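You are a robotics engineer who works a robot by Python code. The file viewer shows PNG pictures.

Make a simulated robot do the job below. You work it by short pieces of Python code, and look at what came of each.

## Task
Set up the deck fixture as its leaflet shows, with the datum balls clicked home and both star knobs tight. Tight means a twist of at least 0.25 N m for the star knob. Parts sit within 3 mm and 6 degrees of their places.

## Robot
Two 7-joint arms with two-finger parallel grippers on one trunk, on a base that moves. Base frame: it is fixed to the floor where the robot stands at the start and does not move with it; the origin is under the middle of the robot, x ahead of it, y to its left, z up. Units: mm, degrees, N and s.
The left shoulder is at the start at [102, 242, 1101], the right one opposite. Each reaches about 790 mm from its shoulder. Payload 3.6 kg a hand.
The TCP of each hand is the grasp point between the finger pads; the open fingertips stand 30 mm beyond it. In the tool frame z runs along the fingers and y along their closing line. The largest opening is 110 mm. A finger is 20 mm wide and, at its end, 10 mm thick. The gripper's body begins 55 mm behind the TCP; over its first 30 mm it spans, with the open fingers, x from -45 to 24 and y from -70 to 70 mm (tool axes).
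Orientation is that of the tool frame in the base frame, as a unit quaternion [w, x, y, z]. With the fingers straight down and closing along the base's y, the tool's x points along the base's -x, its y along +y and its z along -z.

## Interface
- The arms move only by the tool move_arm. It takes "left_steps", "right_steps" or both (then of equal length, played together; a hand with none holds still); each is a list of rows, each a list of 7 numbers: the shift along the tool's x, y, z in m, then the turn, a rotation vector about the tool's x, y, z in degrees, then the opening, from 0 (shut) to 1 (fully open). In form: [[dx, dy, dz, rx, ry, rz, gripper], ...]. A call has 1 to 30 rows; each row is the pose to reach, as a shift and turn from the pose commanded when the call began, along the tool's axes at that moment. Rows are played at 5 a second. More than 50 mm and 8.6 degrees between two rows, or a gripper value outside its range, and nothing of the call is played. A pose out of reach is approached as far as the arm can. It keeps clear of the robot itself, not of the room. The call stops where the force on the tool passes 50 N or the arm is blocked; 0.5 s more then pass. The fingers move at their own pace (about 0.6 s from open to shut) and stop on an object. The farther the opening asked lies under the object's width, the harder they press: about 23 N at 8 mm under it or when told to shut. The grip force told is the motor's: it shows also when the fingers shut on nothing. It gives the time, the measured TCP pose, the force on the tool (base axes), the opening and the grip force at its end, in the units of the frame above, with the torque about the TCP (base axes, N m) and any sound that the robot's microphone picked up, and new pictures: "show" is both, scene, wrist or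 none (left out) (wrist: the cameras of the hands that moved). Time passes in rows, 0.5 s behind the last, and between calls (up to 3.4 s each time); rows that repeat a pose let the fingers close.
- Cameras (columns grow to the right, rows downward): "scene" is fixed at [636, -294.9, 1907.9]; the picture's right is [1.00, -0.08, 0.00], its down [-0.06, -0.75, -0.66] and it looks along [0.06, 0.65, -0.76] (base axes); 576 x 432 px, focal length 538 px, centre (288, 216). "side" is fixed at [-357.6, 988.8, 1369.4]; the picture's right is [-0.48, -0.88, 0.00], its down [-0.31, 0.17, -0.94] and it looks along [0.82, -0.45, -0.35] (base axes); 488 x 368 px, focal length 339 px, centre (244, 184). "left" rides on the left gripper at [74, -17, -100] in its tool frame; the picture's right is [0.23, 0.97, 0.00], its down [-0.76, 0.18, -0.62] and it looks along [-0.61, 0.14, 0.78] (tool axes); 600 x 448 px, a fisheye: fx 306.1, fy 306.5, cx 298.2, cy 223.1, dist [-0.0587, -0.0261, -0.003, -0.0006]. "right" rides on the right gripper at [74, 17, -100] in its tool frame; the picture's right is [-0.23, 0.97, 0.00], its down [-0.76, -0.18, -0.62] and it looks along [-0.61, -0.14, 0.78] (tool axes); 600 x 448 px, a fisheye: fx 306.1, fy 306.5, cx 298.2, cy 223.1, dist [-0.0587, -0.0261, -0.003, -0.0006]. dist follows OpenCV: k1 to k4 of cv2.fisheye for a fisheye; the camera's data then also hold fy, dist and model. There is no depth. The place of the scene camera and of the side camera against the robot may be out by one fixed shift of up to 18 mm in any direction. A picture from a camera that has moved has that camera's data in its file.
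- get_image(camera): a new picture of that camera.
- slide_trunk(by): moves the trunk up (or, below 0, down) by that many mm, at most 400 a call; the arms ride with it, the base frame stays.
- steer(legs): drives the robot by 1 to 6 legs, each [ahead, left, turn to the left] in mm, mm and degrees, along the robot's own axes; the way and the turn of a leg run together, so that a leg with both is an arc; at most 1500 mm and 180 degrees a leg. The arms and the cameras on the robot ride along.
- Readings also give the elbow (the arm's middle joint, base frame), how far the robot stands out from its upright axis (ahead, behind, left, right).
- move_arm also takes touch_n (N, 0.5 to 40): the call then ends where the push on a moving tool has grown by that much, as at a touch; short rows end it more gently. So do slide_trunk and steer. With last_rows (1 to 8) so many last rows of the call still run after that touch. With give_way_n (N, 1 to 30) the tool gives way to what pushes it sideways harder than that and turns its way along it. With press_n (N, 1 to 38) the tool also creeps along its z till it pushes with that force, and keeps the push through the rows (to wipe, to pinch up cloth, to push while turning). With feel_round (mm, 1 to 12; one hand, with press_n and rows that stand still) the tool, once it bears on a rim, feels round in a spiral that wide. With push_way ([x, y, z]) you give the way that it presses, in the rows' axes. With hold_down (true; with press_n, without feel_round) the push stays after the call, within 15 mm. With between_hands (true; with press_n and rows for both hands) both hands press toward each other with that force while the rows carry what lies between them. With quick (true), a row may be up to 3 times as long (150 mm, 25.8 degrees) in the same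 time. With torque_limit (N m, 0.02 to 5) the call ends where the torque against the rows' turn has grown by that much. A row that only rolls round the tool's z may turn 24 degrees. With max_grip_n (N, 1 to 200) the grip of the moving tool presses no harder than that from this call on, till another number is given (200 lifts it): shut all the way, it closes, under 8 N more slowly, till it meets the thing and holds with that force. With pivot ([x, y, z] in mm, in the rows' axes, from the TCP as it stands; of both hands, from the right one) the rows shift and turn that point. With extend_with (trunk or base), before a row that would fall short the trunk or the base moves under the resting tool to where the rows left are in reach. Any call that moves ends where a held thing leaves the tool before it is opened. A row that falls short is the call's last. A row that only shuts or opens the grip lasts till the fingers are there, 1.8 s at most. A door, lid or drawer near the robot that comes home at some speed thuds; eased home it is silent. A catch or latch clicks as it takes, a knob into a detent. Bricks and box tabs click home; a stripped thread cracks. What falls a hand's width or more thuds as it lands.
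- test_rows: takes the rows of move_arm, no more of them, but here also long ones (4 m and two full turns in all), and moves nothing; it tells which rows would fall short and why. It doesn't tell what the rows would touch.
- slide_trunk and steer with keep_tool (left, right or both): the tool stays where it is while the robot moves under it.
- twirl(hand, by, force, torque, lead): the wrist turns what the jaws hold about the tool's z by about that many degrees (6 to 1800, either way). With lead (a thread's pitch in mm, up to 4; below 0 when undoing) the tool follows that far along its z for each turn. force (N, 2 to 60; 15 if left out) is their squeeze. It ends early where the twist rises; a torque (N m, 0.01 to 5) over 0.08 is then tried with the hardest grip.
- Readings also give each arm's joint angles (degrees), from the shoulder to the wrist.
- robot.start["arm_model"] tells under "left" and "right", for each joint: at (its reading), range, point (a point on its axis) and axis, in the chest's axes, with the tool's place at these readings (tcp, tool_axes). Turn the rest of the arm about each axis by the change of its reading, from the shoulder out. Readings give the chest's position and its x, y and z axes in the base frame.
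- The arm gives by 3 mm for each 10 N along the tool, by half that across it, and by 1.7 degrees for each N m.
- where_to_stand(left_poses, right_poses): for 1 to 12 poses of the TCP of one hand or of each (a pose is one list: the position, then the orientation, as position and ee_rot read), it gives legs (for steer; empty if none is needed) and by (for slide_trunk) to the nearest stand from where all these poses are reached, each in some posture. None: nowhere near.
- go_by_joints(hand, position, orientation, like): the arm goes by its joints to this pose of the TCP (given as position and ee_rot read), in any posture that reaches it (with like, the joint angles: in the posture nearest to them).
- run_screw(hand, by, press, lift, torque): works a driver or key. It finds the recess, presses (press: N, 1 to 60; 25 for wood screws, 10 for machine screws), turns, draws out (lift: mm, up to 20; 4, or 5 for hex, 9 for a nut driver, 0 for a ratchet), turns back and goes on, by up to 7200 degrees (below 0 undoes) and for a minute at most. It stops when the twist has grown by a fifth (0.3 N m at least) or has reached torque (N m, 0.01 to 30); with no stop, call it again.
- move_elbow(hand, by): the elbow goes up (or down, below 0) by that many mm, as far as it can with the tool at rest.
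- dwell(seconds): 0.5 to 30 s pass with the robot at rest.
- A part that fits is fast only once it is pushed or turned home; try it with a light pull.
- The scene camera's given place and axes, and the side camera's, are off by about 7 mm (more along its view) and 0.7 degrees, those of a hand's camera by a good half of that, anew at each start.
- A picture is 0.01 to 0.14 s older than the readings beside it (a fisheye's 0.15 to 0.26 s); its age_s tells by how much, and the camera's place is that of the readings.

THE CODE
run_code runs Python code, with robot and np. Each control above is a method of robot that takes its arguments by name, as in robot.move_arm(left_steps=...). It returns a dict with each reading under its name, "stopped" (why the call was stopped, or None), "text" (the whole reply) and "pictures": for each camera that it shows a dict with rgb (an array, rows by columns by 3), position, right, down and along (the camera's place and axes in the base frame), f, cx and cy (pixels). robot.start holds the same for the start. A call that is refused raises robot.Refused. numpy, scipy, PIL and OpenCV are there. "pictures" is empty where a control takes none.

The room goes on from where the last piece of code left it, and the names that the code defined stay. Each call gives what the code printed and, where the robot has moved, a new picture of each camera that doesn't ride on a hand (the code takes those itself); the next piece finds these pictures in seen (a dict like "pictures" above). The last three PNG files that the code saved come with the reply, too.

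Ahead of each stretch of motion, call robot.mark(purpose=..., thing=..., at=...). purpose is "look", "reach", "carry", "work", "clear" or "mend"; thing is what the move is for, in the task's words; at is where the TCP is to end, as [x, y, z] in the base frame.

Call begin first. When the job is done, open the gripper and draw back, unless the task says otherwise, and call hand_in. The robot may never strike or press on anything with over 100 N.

Request:
begin()

```text
The code runs in /workdir/runs/start0.
time: 0.0
left_position: [456.5, 516.9, 1238.8]
left_ee_rot: [0.0, -0.125, 0.992, 0.001]
left_wrist_force: [-0.6, 0.5, -0.8]
left_wrist_torque: [0.02, -0.01, 0.0]
left_width: 110.0
left_gripper_force: 0.0
left_joint angles: [138.9, 3.2, 76.3, 57.2, -47.0, -159.0, 12.8]
left_elbow: [350.4, 287.0, 1285.8]
right_position: [362.1, -242.2, 1072.2]
right_ee_rot: [0.0, 0.0, 1.0, -0.001]
right_wrist_force: [0.8, 0.1, 0.0]
right_wrist_torque: [0.01, 0.01, 0.0]
right_width: 109.8
right_gripper_force: 0.1
right_joint angles: [136.6, 61.1, -91.8, 130.4, 163.9, -124.6, 115.3]
right_elbow: [249.1, -502.5, 1194.2]
trunk travel left (down, up): [-219.0, 544.0]
robot x, y, heading: [-0.5, 3.5, -0.0]
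stands out: [504.0, 317.0, 588.0, 563.0]
chest position: [82.7, -0.5, 1105.6]
chest axes: [[0.9731, 0.0, -0.2305], [0.0, 1.0, 0.0], [0.2305, 0.0, 0.9731]]
at 0 s; pictures: scene, side
```

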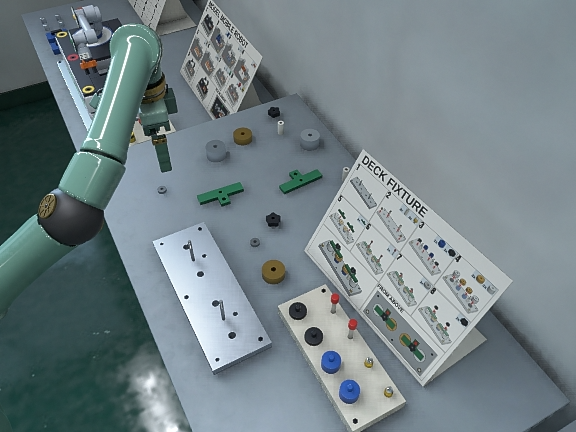

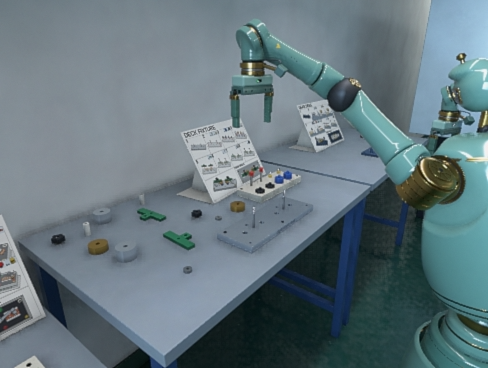

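```python
import cv2, numpy as np
from PIL import Image
print(robot.start.keys())
for k,v in robot.start['pictures'].items():
    print(k, {a:(b if a!='rgb' else b.shape) for a,b in v.items()})
print(robot.start['arm_model'])
def save(rgb,name,scale=1,box=None):
    im=Image.fromarray(np.asarray(rgb).astype(np.uint8))
    if box: im=im.crop(box)
    if scale!=1: im=im.resize((int(im.width*scale),int(im.height*scale)),Image.LANCZOS)
    im.save(name)
sc=robot.start['pictures']['scene']
save(sc['rgb'],'a.png',5,(295,140,520,395))
L=robot.get_image(camera='left'); R=robot.get_image(camera='right')
print(L.keys())
print({a:(b if a!='rgb' else b.shape) for a,b in L['pictures']['left'].items()})
save(L['pictures']['left']['rgb'],'l.png',2)
save(R['pictures']['right']['rgb'],'r.png',2)
```

```text
dict_keys(['stopped', 'text', 'time', 'left_position', 'left_ee_rot', 'left_wrist_force', 'left_wrist_torque', 'left_width', 'left_gripper_force', 'left_joint angles', 'left_elbow', 'right_position', 'right_ee_rot', 'right_wrist_force', 'right_wrist_torque', 'right_width', 'right_gripper_force', 'right_joint angles', 'right_elbow', 'trunk travel left (down, up)', 'robot x, y, heading', 'stands out', 'chest position', 'chest axes', 'pictures', 'arm_model'])
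scene {'position': array([ 636. , -294.9, 1907.9]), 'right': array([ 0.9965, -0.0839,  0.    ]), 'down': array([-0.0634, -0.7528, -0.6552]), 'along': array([ 0.055 ,  0.6529, -0.7554]), 'f': 538.2, 'cx': 288.0, 'cy': 216.0, 'age_s': 0.14, 'rgb': (432, 576, 3)}
right {'position': array([ 288.9, -225.2, 1171.6]), 'right': array([ 2.265e-01,  9.741e-01, -5.000e-04]), 'down': array([ 0.7618, -0.1767,  0.6231]), 'along': array([ 0.6069, -0.1414, -0.7821]), 'f': 306.1, 'cx': 298.2, 'cy': 223.1, 'fy': 306.5, 'dist': array([-0.0587, -0.0261, -0.003 , -0.0006]), 'model': 'fisheye', 'age_s': 0.211, 'rgb': (448, 600, 3)}
left {'position': array([ 389.3,  482.3, 1338.8]), 'right': array([-0.4626,  0.8866, -0.0014]), 'down': array([0.6927, 0.3624, 0.6235]), 'along': array([ 0.5533,  0.2874, -0.7818]), 'f': 306.1, 'cx': 298.2, 'cy': 223.1, 'fy': 306.5, 'dist': array([-0.0587, -0.0261, -0.003 , -0.0006]), 'model': 'fisheye', 'age_s': 0.246, 'rgb': (448, 600, 3)}
side {'position': array([-357.6,  988.8, 1369.4]), 'right': array([-0.4793, -0.8777,  0.    ]), 'down': array([-0.3077,  0.168 , -0.9365]), 'along': array([ 0.8219, -0.4489, -0.3506]), 'f': 338.7, 'cx': 244.0, 'cy': 184.0, 'age_s': 0.131, 'rgb': (368, 488, 3)}
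{'left': {'at': [138.85, 3.2, 76.28, 57.22, -46.99, -159.01, 12.84], 'range': [[-66.0, 170.0], [-23.0, 147.0], [-147.0, 147.0], [2.0, 144.0], [-164.0, 164.0], [-164.0, 164.0], [-172.0, 172.0]], 'point': [[19.3, 173.7, 0.2], [19.3, 241.7, 0.2], [80.8, 246.9, 70.6], [217.9, 287.4, 238.2], [253.5, 351.4, 301.3], [287.8, 517.1, 400.0], [300.5, 517.1, 346.5]], 'axis': [[0.0, -1.0, 0.0], [-0.7534, 0.0, 0.6575], [-0.6565, -0.0559, -0.7523], [-0.7232, -0.2368, 0.6488], [-0.1751, -0.8458, -0.504], [-0.0917, -0.8656, 0.4922], [-0.2306, -0.0001, 0.973]], 'slides': [False, False, False, False, False, False, False], 'tcp': [331.6, 517.1, 215.1], 'tool_axes': [[-0.9423, -0.2495, -0.2234], [-0.2428, 0.9684, -0.0574], [0.2306, 0.0001, -0.973]]}, 'right': {'at': [136.63, 61.13, -91.76, 130.37, 163.86, -124.58, 115.31], 'range': [[-66.0, 170.0], [-23.0, 147.0], [-147.0, 147.0], [2.0, 144.0], [-164.0, 164.0], [-164.0, 164.0], [-172.0, 172.0]], 'point': [[19.3, -173.7, 0.2], [19.3, -241.7, 0.2], [50.3, -323.7, 33.0], [140.9, -500.9, 127.7], [183.9, -425.0, 169.4], [234.9, -241.9, 216.7], [247.6, -242.0, 163.2]], 'axis': [[0.0, -1.0, 0.0], [0.7274, 0.0, -0.6862], [0.3314, -0.8757, 0.3512], [-0.7086, 0.0148, 0.7054], [0.26, 0.9349, 0.2415], [0.8773, 0.37, -0.3056], [0.2315, -0.0007, -0.9728]], 'slides': [False, False, False, False, False, False, False], 'tcp': [278.8, -242.1, 31.8], 'tool_axes': [[-0.9728, -0.0002, -0.2315], [0.0, 1.0, -0.0007], [0.2315, -0.0007, -0.9728]]}}
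dict_keys(['stopped', 'text', 'taken', 'pictures'])
{'position': array([ 389.3,  482.3, 1338.8]), 'right': array([-0.4626,  0.8866, -0.0014]), 'down': array([0.6927, 0.3624, 0.6235]), 'along': array([ 0.5533,  0.2874, -0.7818]), 'f': 306.1, 'cx': 298.2, 'cy': 223.1, 'fy': 306.5, 'dist': array([-0.0587, -0.0261, -0.003 , -0.0006]), 'model': 'fisheye', 'age_s': 0.246, 'rgb': (448, 600, 3)}
at 0 s; pictures: a.png, l.png, r.png
```

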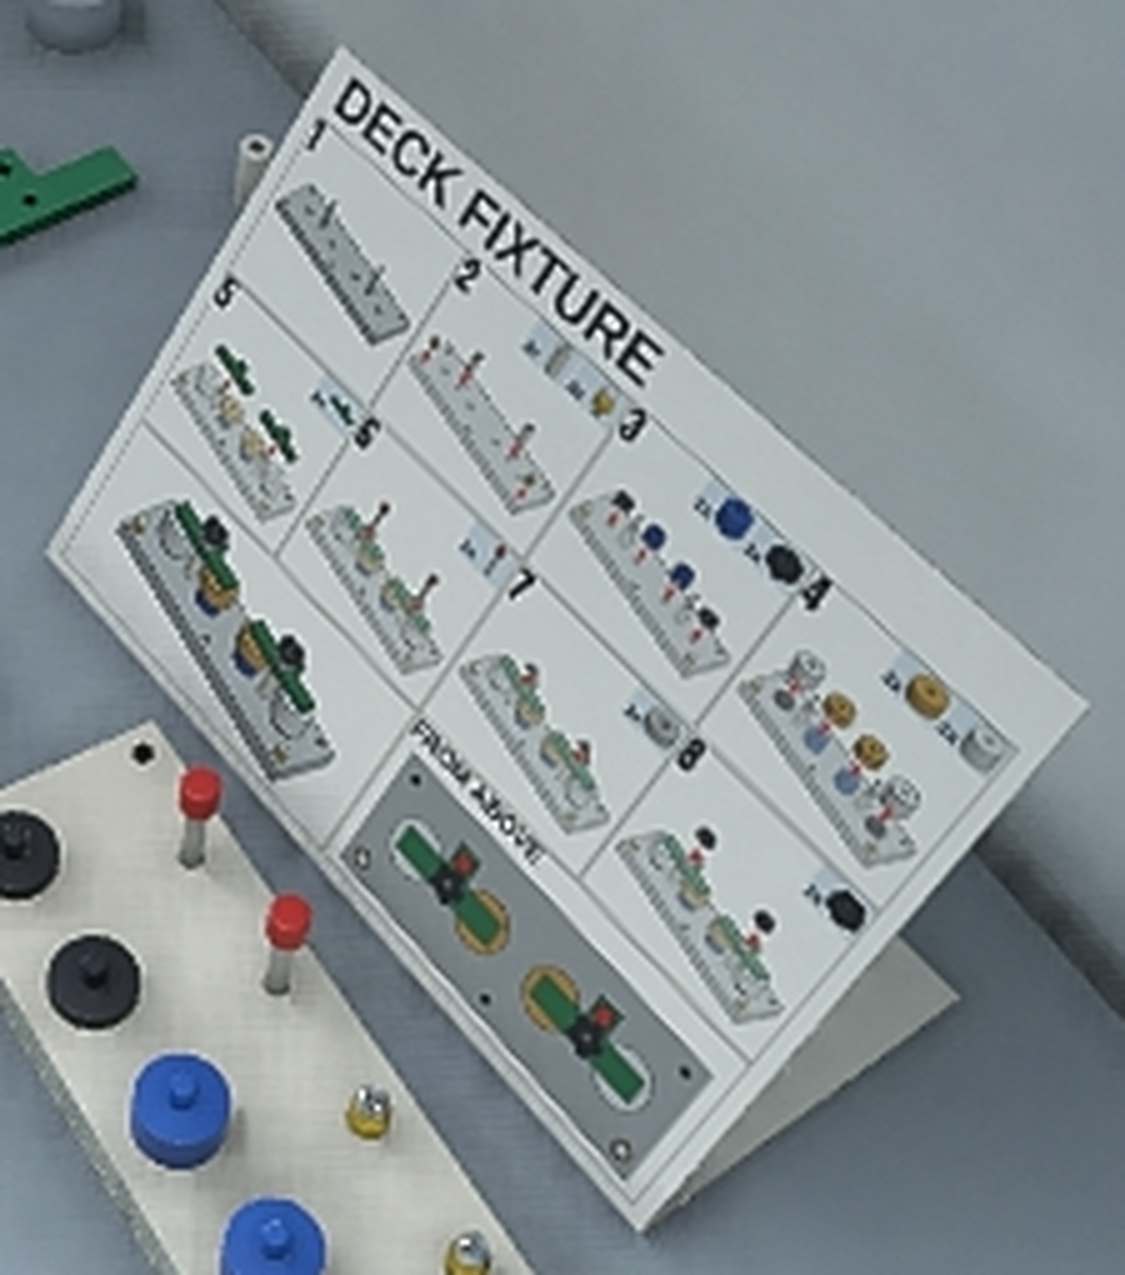

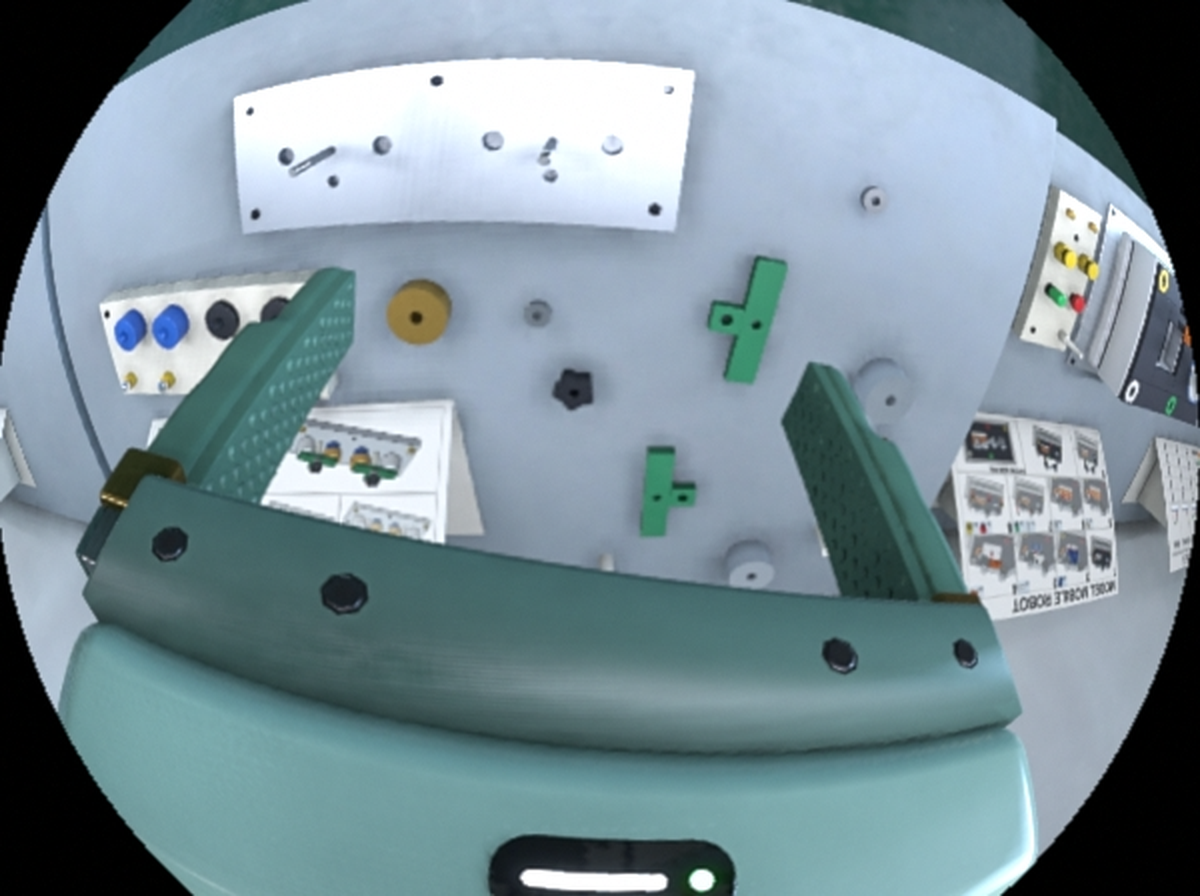

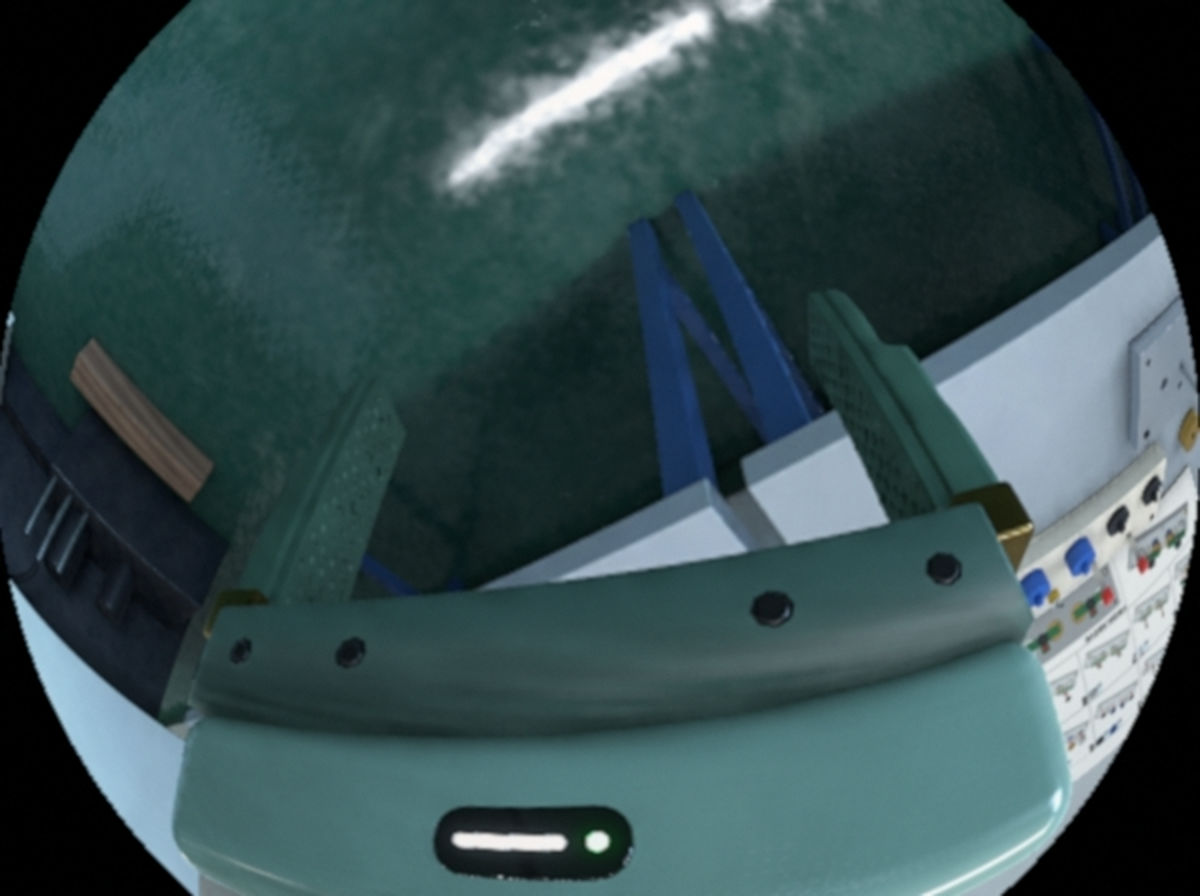

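```python
def avg(cam,n=8):
    ps=[robot.get_image(camera=cam)['pictures'][cam] for i in range(n)]
    p=dict(ps[-1]); p['rgb']=np.mean([q['rgb'].astype(float) for q in ps],0)
    p['sd']=np.std([q['rgb'].astype(float) for q in ps],0).mean()
    return p
S0=avg('scene'); D0=avg('side'); L0=avg('left'); R0=avg('right')
print(S0['sd'],D0['sd'],L0['sd'])
src=np.float32([[295+343/5,140+45/5],[295+1090/5,140+703/5],[295+640/5,140+1232/5],[295+45/5,140+553/5]])-0.5
W,H=1600,1120
M=cv2.getPerspectiveTransform(src,np.float32([[0,0],[W,0],[W,H],[0,H]]))
im=cv2.warpPerspective(S0['rgb'].astype(np.float32),M,(W,H),flags=cv2.INTER_LANCZOS4)
save(np.clip(im*1.15,0,255),'a.png')
save(S0['rgb'],'b.png',5,(140,90,380,300))
save(S0['rgb'],'c.png',5,(140,210,420,432))
```

```text
0.6896328376208251 0.6905011659946863 3.042249090102129
at 0 s; pictures: a.png, b.png, c.png
```

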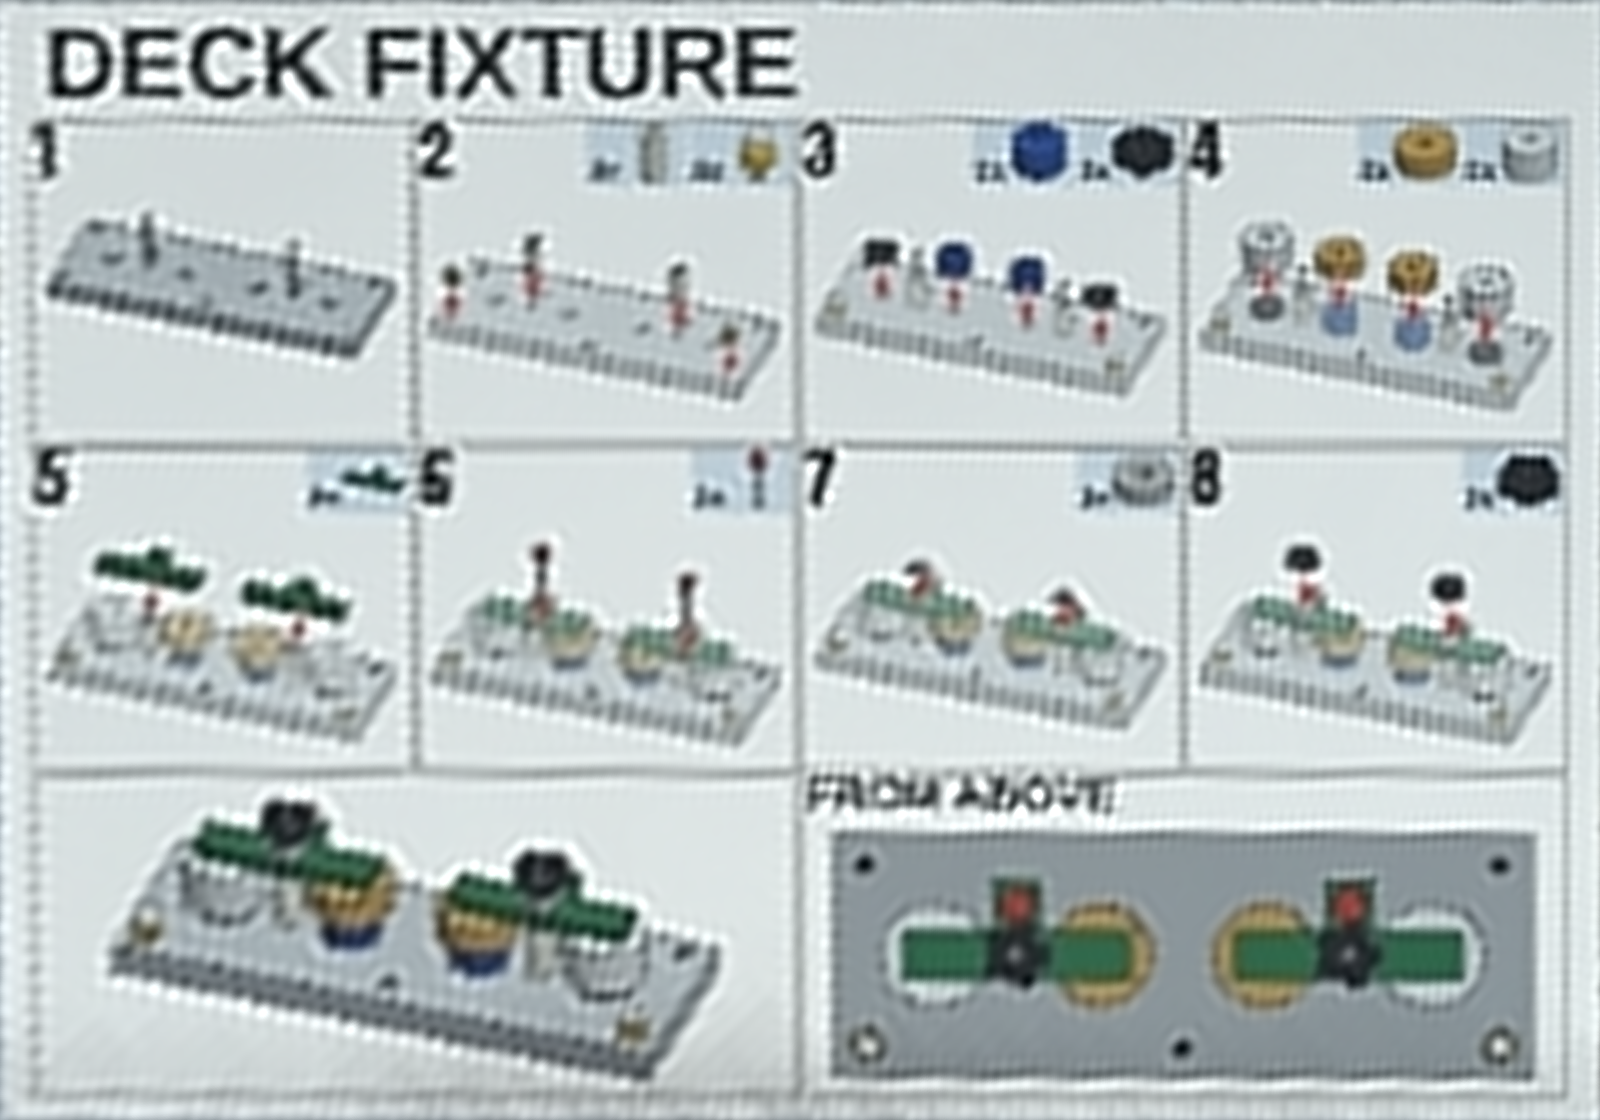

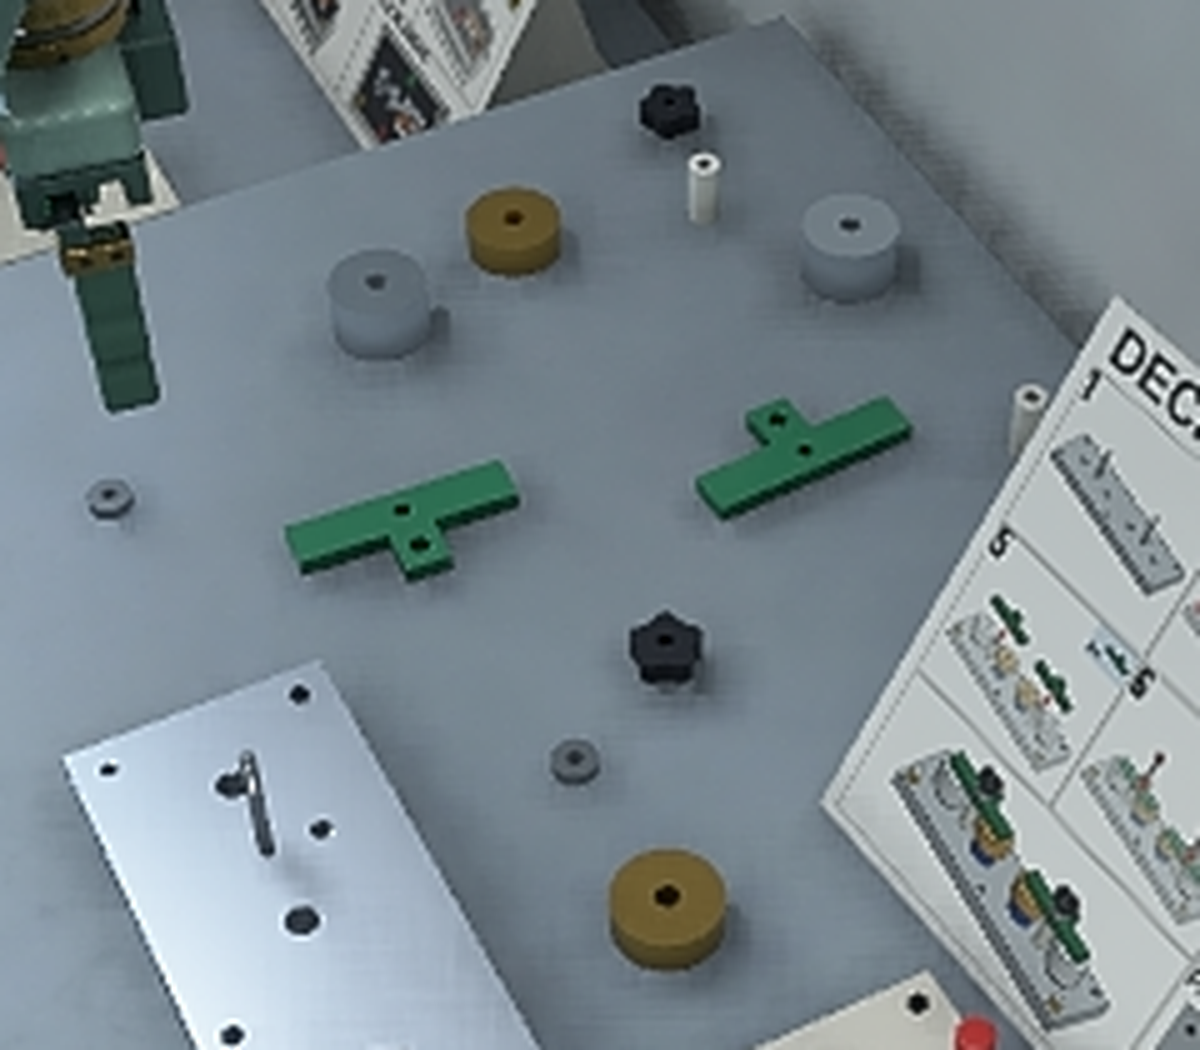

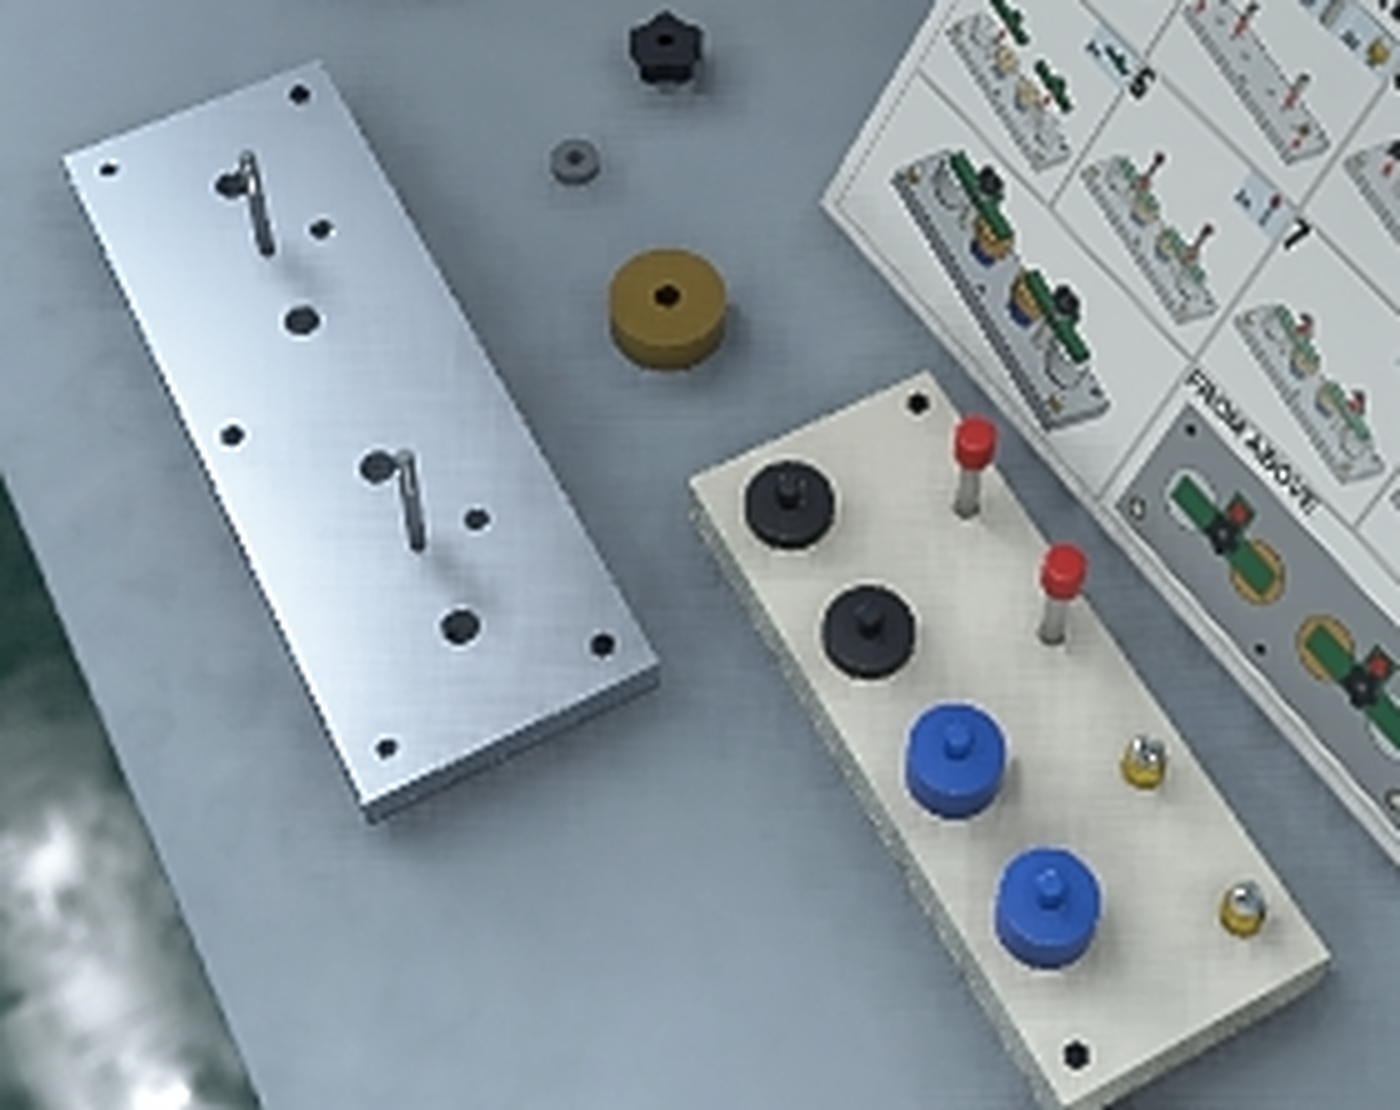

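```python
save(D0['rgb'],'a.png',7,(160,150,330,290))
save(D0['rgb'],'b.png',7,(20,170,220,290))
L0=avg('left',16)
save(L0['rgb'],'c.png',4,(40,10,480,310))
```

```text
at 0 s; pictures: a.png, b.png, c.png
```

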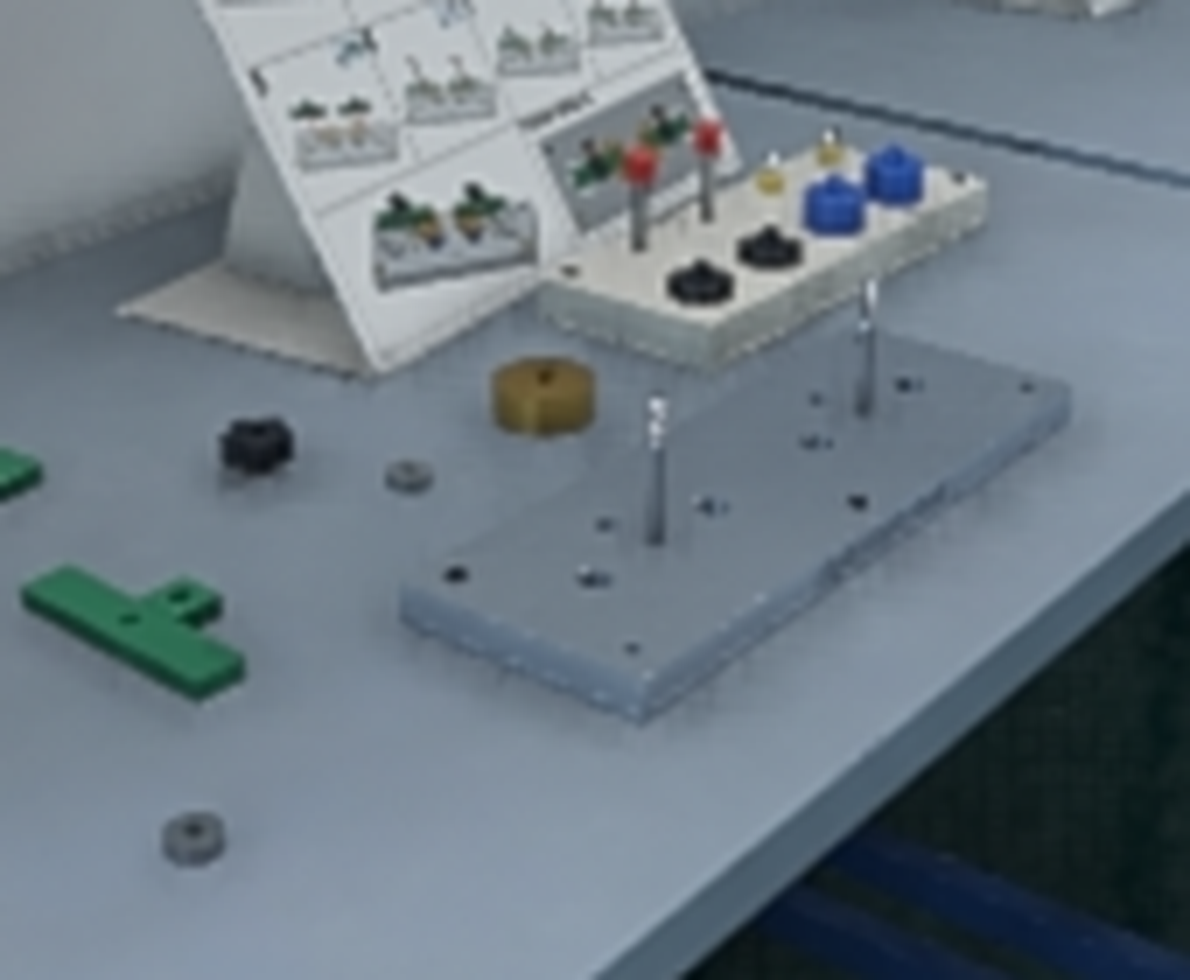

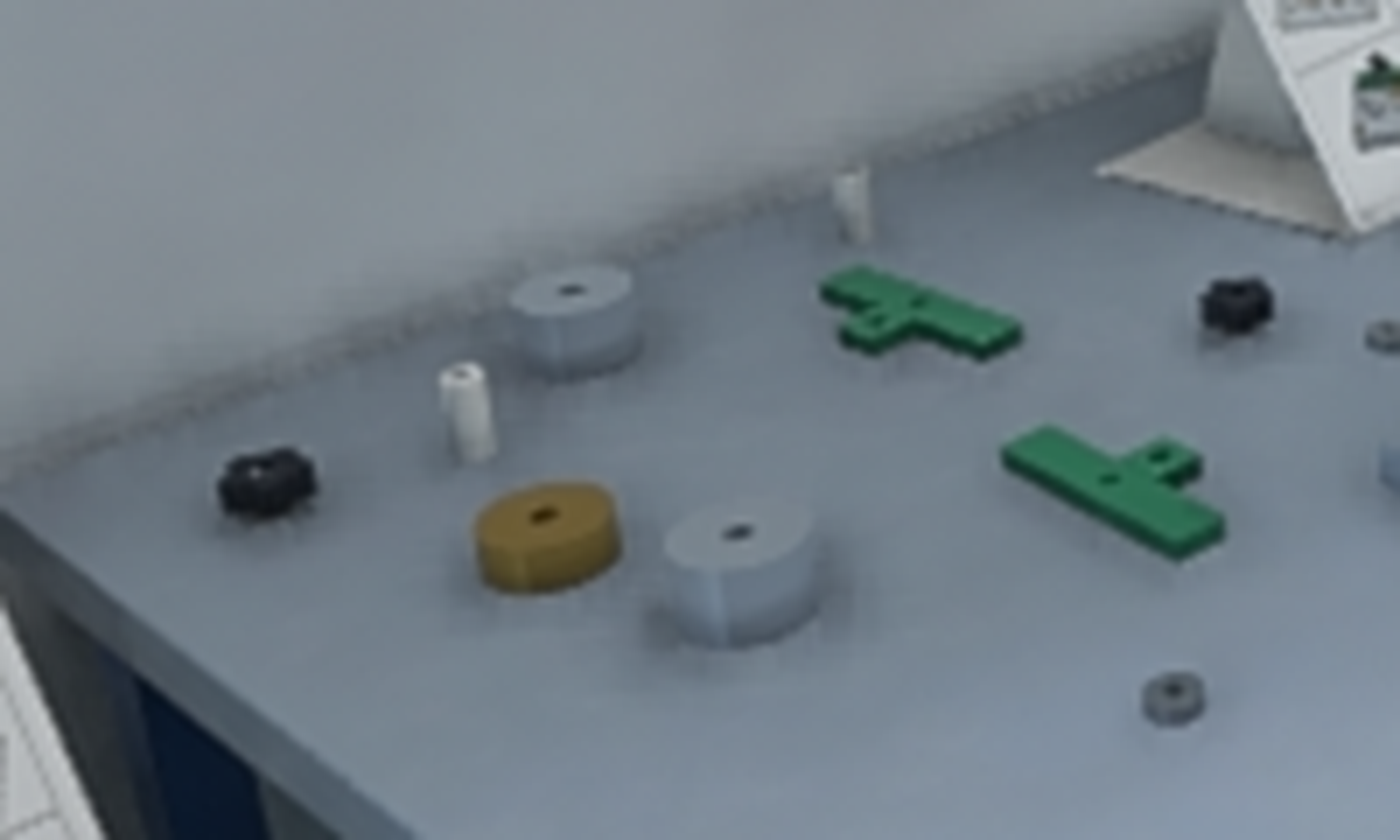

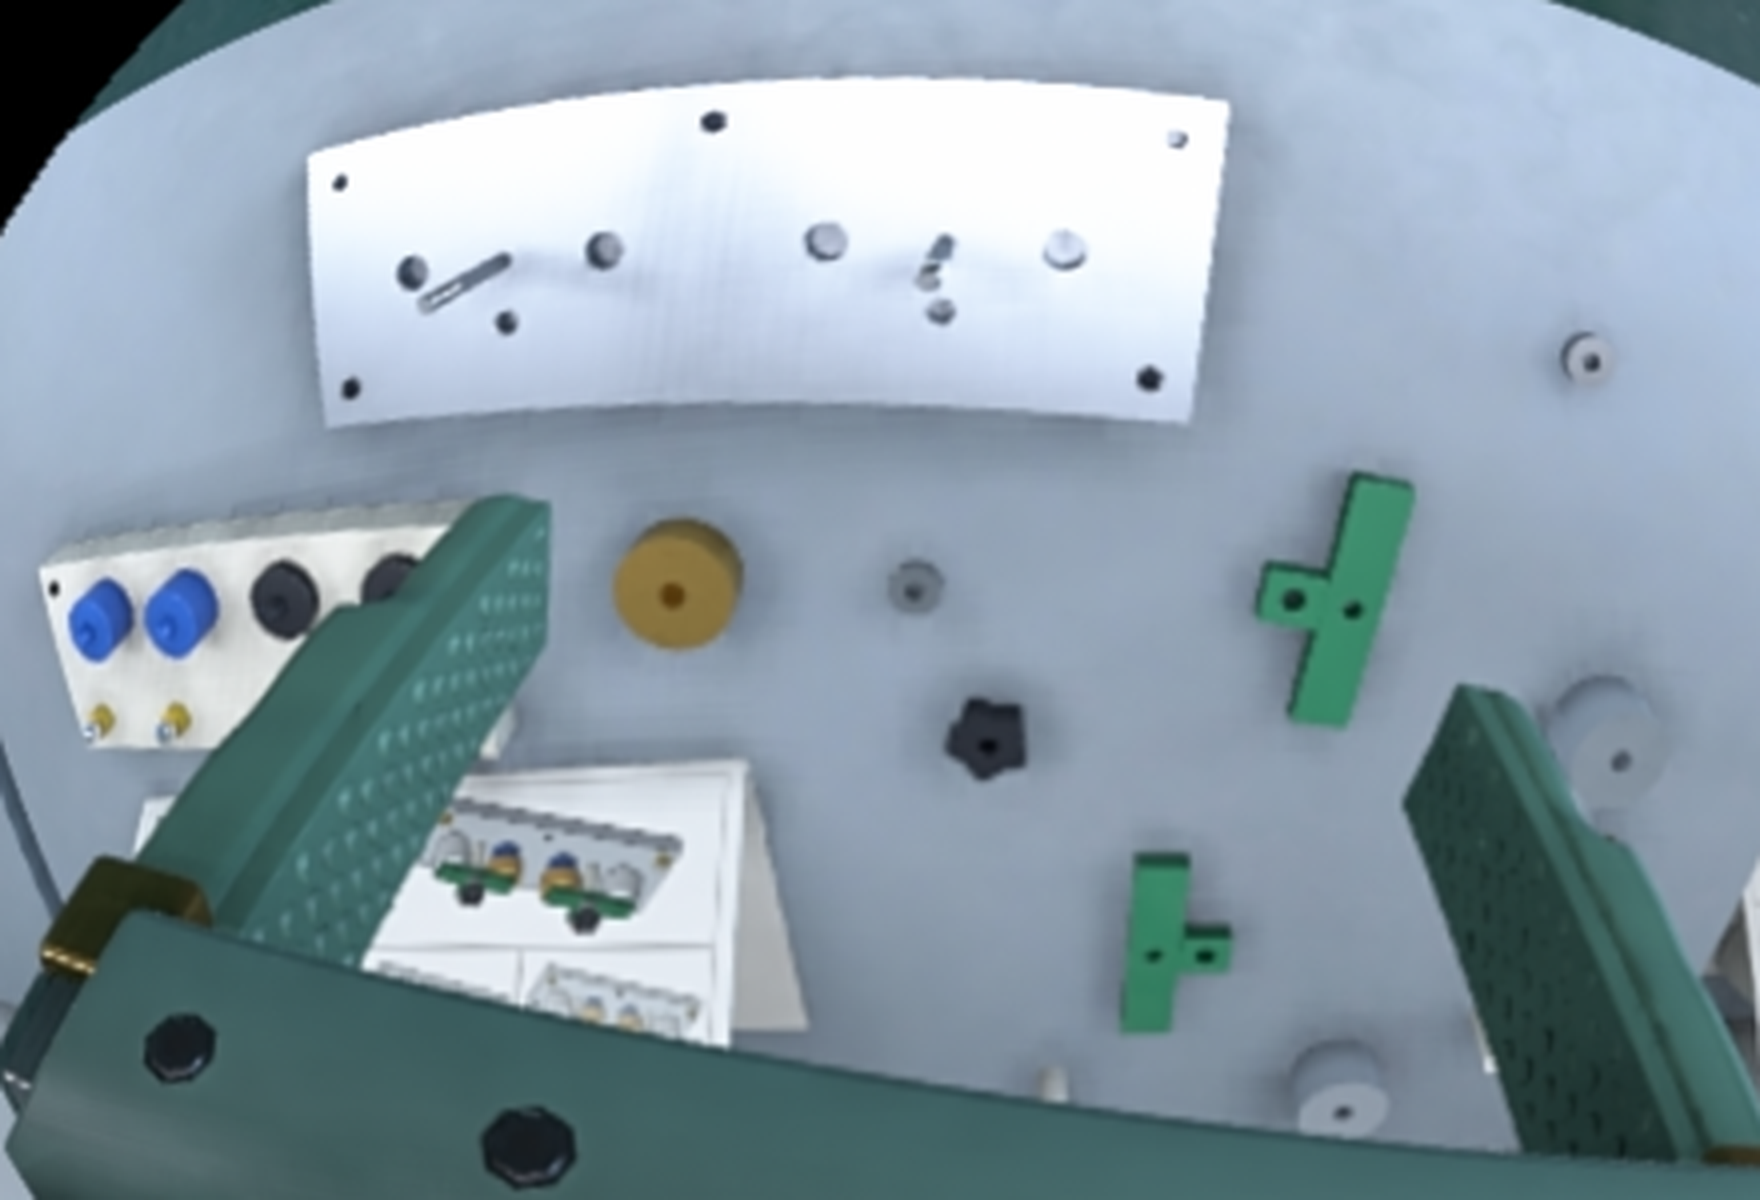

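```python
from scipy.spatial.transform import Rotation as Rot
from scipy.optimize import least_squares
def camR(p): 
    R=np.array([p['right'],p['down'],p['along']],float).T
    u,s,vt=np.linalg.svd(R); return u@vt
def proj_c(p,Xc):
    Xc=np.atleast_2d(Xc)
    if p.get('model')=='fisheye':
        r=np.hypot(Xc[:,0],Xc[:,1]); th=np.arctan2(r,Xc[:,2]); k=p['dist']
        td=th*(1+k[0]*th**2+k[1]*th**4+k[2]*th**6+k[3]*th**8)
        s=td/np.maximum(r,1e-9)
        return np.c_[p['f']*Xc[:,0]*s+p['cx'],p['fy']*Xc[:,1]*s+p['cy']]
    return np.c_[p['f']*Xc[:,0]/Xc[:,2]+p['cx'],p['f']*Xc[:,1]/Xc[:,2]+p['cy']]
def ray_c(p,uv):
    uv=np.atleast_2d(np.array(uv,float))
    if p.get('model')=='fisheye':
        x=(uv[:,0]-p['cx'])/p['f']; y=(uv[:,1]-p['cy'])/p['fy']; td=np.hypot(x,y); th=td.copy(); k=p['dist']
        for i in range(20):
            f=th*(1+k[0]*th**2+k[1]*th**4+k[2]*th**6+k[3]*th**8)-td
            df=1+3*k[0]*th**2+5*k[1]*th**4+7*k[2]*th**6+9*k[3]*th**8
            th=th-f/df
        s=np.sin(th)/np.maximum(td,1e-9)
        return np.c_[x*s,y*s,np.cos(th)]
    d=np.c_[(uv[:,0]-p['cx'])/p['f'],(uv[:,1]-p['cy'])/p['f'],np.ones(len(uv))]
    return d/np.linalg.norm(d,axis=1)[:,None]
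def Z(box,s,d): return {k:(box[0]+v[0]/s,box[1]+v[1]/s) for k,v in d.items()}
oS=Z((140,90),5,dict(cFL=(63,759),cBL=(321,660),hbL=(108,769),boBL=(299,693),hoL=(232,785),hpL=(320,828),hiL=(302,920),boF=(232,1035),stL=(247,757),sbL=(267,851),w1=(110,495),w2=(575,758),br1=(667,895),br2=(513,218),g1=(375,282),g2=(850,224),k1=(665,640),k2=(668,102),s1=(704,163),s2=(1031,397),c1=(402,509),c1t=(420,544),c2=(805,450),c2t=(778,419)))
oS.update(Z((140,210),5,dict(hiR=(377,467),hpR=(476,518),hoR=(460,627),hbR=(386,747),boBR=(602,644),stR=(404,456),sbR=(418,545),cFR=(364,805),cBR=(659,661),rbL=(918,403),rbR=(1076,1054),bk1=(791,485),bk2=(869,615),bl1=(958,735),bl2=(1050,882),ba1=(1148,750),ba2=(1246,897),r1=(975,433),r2=(1064,562))))
oD=Z((160,150),7,dict(boBL=(456,574),hbL=(632,648),hoL=(594,579),hpL=(606,524),hiL=(711,507),sbL=(655,541),stL=(657,400),hiR=(816,442),boF=(857,502),hpR=(817,399),sbR=(864,412),stR=(871,283),hoR=(909,385),hbR=(1027,387),br1=(546,374),w2=(409,470),k1=(257,430),c1=(128,618),c1t=(181,595),w1=(193,830),rbL=(570,271),rbR=(958,177),bk1=(701,263),bk2=(771,229),bl1=(836,176),bl2=(896,148),ba1=(772,162),ba2=(831,137),r1=(640,148),r2=(708,124)))
oD.update(Z((20,170),7,dict(k2=(266,466),s1=(462,373),g2=(572,290),br2=(544,515),g1=(738,532),s2=(850,170),c2=(920,301),c2t=(878,321))))
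oL=Z((40,10),4,dict(hbR=(340,182),boBR=(351,388),hoR=(412,272),hpR=(506,322),hiR=(604,250),sbR=(505,260),stR=(425,306),boF=(713,121),hiL=(826,241),sbL=(943,244),stL=(928,279),hpL=(940,311),hoL=(1065,249),hbL=(1177,139),boBL=(1150,378),cFR=(308,156),cBR=(328,428),cFL=(1229,101),cBL=(1190,423),br1=(673,596),w2=(913,591),k1=(988,746),c1=(1353,609),c1t=(1294,600),c2=(1154,955),c2t=(1206,956),w1=(1591,362),g1=(1621,761),g2=(1343,1112),rbR=(54,588),bl2=(86,634),bl1=(167,630),bk2=(275,607),ba2=(92,732),ba1=(168,731)))
views=[(S0,oS),(D0,oD),(L0,oL)]
names=sorted(set(oS)|set(oD)|set(oL))
def tri(rays):
    A=np.zeros((3,3));b=np.zeros(3)
    for o,d in rays:
        Mx=np.eye(3)-np.outer(d,d);A+=Mx;b+=Mx@o
    return np.linalg.solve(A,b)
X0=np.array([tri([(p['position'],camR(p)@ray_c(p,o[n])[0]) for p,o in views if n in o]) for n in names])
plate=[n for n in names if n[0]=='h' or n in('cFL','cBL','cFR','cBR')]
def res(x):
    c=x[:18].reshape(3,6); X=x[19:].reshape(-1,3); r=[]
    for i,(p,o) in enumerate(views):
        R=camR(p)@Rot.from_rotvec(np.radians(c[i,3:])).as_matrix(); t=p['position']+c[i,:3]
        idx=[names.index(n) for n in o]
        r.append(((proj_c(p,(X[idx]-t)@R)-np.array(list(o.values())))/0.3).ravel())
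        r.append(c[i,:3]/(9 if i<2 else 2.5)); r.append(c[i,3:]/(0.5 if i<2 else 0.3))
    r.append((X[[names.index(n) for n in plate],2]-x[18])/0.2)
    return np.concatenate(r)
sol=least_squares(res,np.r_[np.zeros(18),850,X0.ravel()],loss='soft_l1')
print(sol.x[:18].reshape(3,6).round(2),sol.x[18],np.sqrt(np.mean(sol.fun**2)))
P={n:sol.x[19:].reshape(-1,3)[i] for i,n in enumerate(names)}
for n in names: print(n,P[n].round(1))
C0=sol.x[:18].reshape(3,6).copy()
```

```text
[[  2.39   2.28   7.09   0.04  -0.03  -0.11]
 [ -1.16 -10.25  18.71  -0.14  -0.    -0.1 ]
 [ -0.09   0.35  -1.16  -0.18  -0.36   0.08]] 873.8215976981879 0.49082560979284434
ba1 [845.1 187.9 898.4]
ba2 [872.1 123.3 899.5]
bk1 [712.  321.8 900.4]
bk2 [738.2 257.  899.2]
bl1 [766.8 193.6 912.4]
bl2 [793.7 129.3 913.2]
boBL [489.4 582.5 876.1]
boBR [626.1 265.6 875.8]
boF [464.1 383.8 875.1]
br1 [665.6 445.8 875. ]
br2 [606.1 939.3 874.7]
c1 [539.8 717.  864.6]
c1t [549.3 690.5 864.8]
c2 [760.5 744.  864.4]
c2t [747.8 768.9 864.8]
cBL [499.1 606.3 873.8]
cBR [650.1 256.8 873.8]
cFL [373.7 552.7 873.8]
cFR [525.6 201.8 873.8]
g1 [527.4 873.3 889. ]
g2 [801.9 901.5 888.4]
hbL [397.6 543.8 873.8]
hbR [534.3 226.3 873.8]
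hiL [494.2 445.9 873.8]
hiR [529.8 362.9 873.8]
hoL [458.2 528.9 873.8]
hoR [565.6 279.7 873.8]
hpL [502.1 498.4 873.9]
hpR [573.6 332.5 873.8]
k1 [674.9 604.2 874.5]
k2 [ 704.5 1039.8  876. ]
r1 [789.1 314.9 944.1]
r2 [817.1 252.  941.7]
rbL [775.  371.2 882.4]
rbR [798.1  73.5 884.6]
s1 [720.8 957.8 893.5]
s2 [884.  747.8 891.8]
sbL [476.7 487.  874.3]
sbR [547.8 321.6 873.4]
stL [476.4 487.4 945.6]
stR [548.7 321.3 946.4]
w1 [381.7 744.5 860.5]
w2 [625.8 543.  859.5]
at 0 s; pictures: none, as the robot has not moved
```

```python
def fixcam(p,c):
    q=dict(p); R=camR(p)@Rot.from_rotvec(np.radians(c[3:])).as_matrix()
    q['position']=p['position']+c[:3]; q['right'],q['down'],q['along']=R.T; return q
Sc=fixcam(S0,C0[0]); Dc=fixcam(D0,C0[1]); Lc=fixcam(L0,C0[2])
def onz(p,uv,z):
    d=camR(p)@ray_c(p,uv)[0]; return p['position']+d*(z-p['position'][2])/d[2]
def proj(p,X): return proj_c(p,(np.atleast_2d(X)-p['position'])@camR(p))
a=np.radians(23.3); U=np.array([np.cos(a),np.sin(a),0]); V=np.array([-np.sin(a),np.cos(a),0])
def uv(X): return np.array([X@U,X@V,X[2]]).round(0)
for nm,px in dict(edge1=(140,305),edge2=(192,431),backL=(297,93),backR=(569,402),lfBL=(304,250.6),lfBR=(423,386.4),lfback=(487,339.5)).items():
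    X=onz(Sc,px,853); print(nm,X.round(),uv(X))
for nm,px in dict(frontL=(166,354),frontR=(387,178),backL=(18,241)).items():
    X=onz(Dc,px,853); print(nm,X.round(),uv(X))
for nm,a1,a2 in [('lfTL',(363.6,149),(180,132)),('lfTR',(513,280.6),(244,119))]:
    X=tri([(Sc['position'],camR(Sc)@ray_c(Sc,a1)[0]),(Dc['position'],camR(Dc)@ray_c(Dc,a2)[0])]); print(nm,X.round(),uv(X))
for n in names: print(n,uv(P[n]),end='; ')
def Rdown(yaw,tilt=0):
    # yaw: heading that the hand faces (camera behind); tilt>0: fingers point ahead
    return Rot.from_euler('z',yaw,degrees=True)*Rot.from_euler('y',180-tilt,degrees=True)
def q_of(R): x=R.as_quat(); return [x[3],x[0],x[1],x[2]]
def R_of(q): return Rot.from_quat([q[1],q[2],q[3],q[0]])
def pose(X,yaw,tilt=0): return [float(v) for v in list(X)+q_of(Rdown(yaw,tilt))]
print()
up=np.array([0,0,1.])
for nm,l,r in [('s1',['s1','stL','stR'],None),('s2',['s2','stL','stR'],None),('k2',['k2','stL','stR'],None),('allL',['s1','s2','k2','g2','w1','stL','stR'],None),('R',None,['ba1','ba2','bk1','r1','hbL','hbR']),('all',['s1','s2','k2','g2','w1','stL','stR'],['ba1','ba2','bk1','r1','hbL','hbR'])]:
    kw={}
    if l: kw['left_poses']=[pose(P[n]+up*20,23.3) for n in l]
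    if r: kw['right_poses']=[pose(P[n]+up*20,23.3) for n in r]
    try:
        o=robot.where_to_stand(**kw); print(nm,o)
    except Exception as e: print(nm,e)
save(D0['rgb'],'a.png',3)
```

```text
edge1 [356. 386. 853.] [479. 213. 853.]
edge2 [484.  91. 853.] [ 481. -108.  853.]
backL [ 788. 1153.  853.] [1180.  748.  853.]
backR [1238.   87.  853.] [1171. -410.  853.]
lfBL [745. 510. 853.] [886. 174. 853.]
lfBR [953. 143. 853.] [ 932. -246.  853.]
lfback [1118.  236.  853.] [1120. -226.  853.]
frontL [146. 873. 853.] [479. 744. 853.]
frontR [ 637. -332.  853.] [ 454. -557.  853.]
backL [ 780. 1152.  853.] [1172.  749.  853.]
lfTL [ 878.  580. 1117.] [1036.  186. 1117.]
lfTR [1076.  205. 1114.] [1069. -237. 1114.]
ba1 [ 850. -162.  898.]; ba2 [ 850. -232.  899.]; bk1 [781.  14. 900.]; bk2 [780. -56. 899.]; bl1 [ 781. -125.  912.]; bl2 [ 780. -195.  913.]; boBL [680. 341. 876.]; boBR [680.  -4. 876.]; boF [578. 169. 875.]; br1 [788. 146. 875.]; br2 [928. 623. 875.]; c1 [779. 445. 865.]; c1t [778. 417. 865.]; c2 [993. 383. 864.]; c2t [991. 410. 865.]; cBL [698. 359. 874.]; cBR [699. -21. 874.]; cFL [562. 360. 874.]; cFR [563. -23. 874.]; g1 [830. 593. 889.]; g2 [1093.  511.  888.]; hbL [580. 342. 874.]; hbR [580.  -3. 874.]; hiL [630. 214. 874.]; hiR [630. 124. 874.]; hoL [630. 305. 874.]; hoR [630.  33. 874.]; hpL [658. 259. 874.]; hpR [658.  78. 874.]; k1 [859. 288. 875.]; k2 [1058.  676.  876.]; r1 [849. -23. 944.]; r2 [850. -92. 942.]; rbL [859.  34. 882.]; rbR [ 762. -248.  885.]; s1 [1041.  595.  894.]; s2 [1108.  337.  892.]; sbL [630. 259. 874.]; sbR [630.  79. 873.]; stL [630. 259. 946.]; stR [631.  78. 946.]; w1 [645. 533. 860.]; w2 [790. 251. 859.]; 
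s1 {'stopped': None, 'text': 'legs: [[150.0, 525.0, 0.0], [0.0, 0.0, -30.0]]\nby: 100.0', 'legs': [[150.0, 525.0, 0.0], [0.0, 0.0, -30.0]], 'by': 100.0, 'pictures': {}}
s2 {'stopped': None, 'text': 'legs: [[150.0, 525.0, 0.0], [0.0, 0.0, -30.0]]\nby: 100.0', 'legs': [[150.0, 525.0, 0.0], [0.0, 0.0, -30.0]], 'by': 100.0, 'pictures': {}}
k2 {'stopped': None, 'text': 'legs: [[150.0, 525.0, 0.0], [0.0, 0.0, -30.0]]\nby: 100.0', 'legs': [[150.0, 525.0, 0.0], [0.0, 0.0, -30.0]], 'by': 100.0, 'pictures': {}}
allL {'stopped': None, 'text': 'legs: None\nby: None', 'legs': None, 'by': None, 'pictures': {}}
R {'stopped': None, 'text': 'legs: [[225.0, 225.0, 0.0], [0.0, 0.0, 30.0]]\nby: 100.0', 'legs': [[225.0, 225.0, 0.0], [0.0, 0.0, 30.0]], 'by': 100.0, 'pictures': {}}
all {'stopped': None, 'text': 'legs: None\nby: None', 'legs': None, 'by': None, 'pictures': {}}
at 0 s; pictures: scene, side, a.png
```

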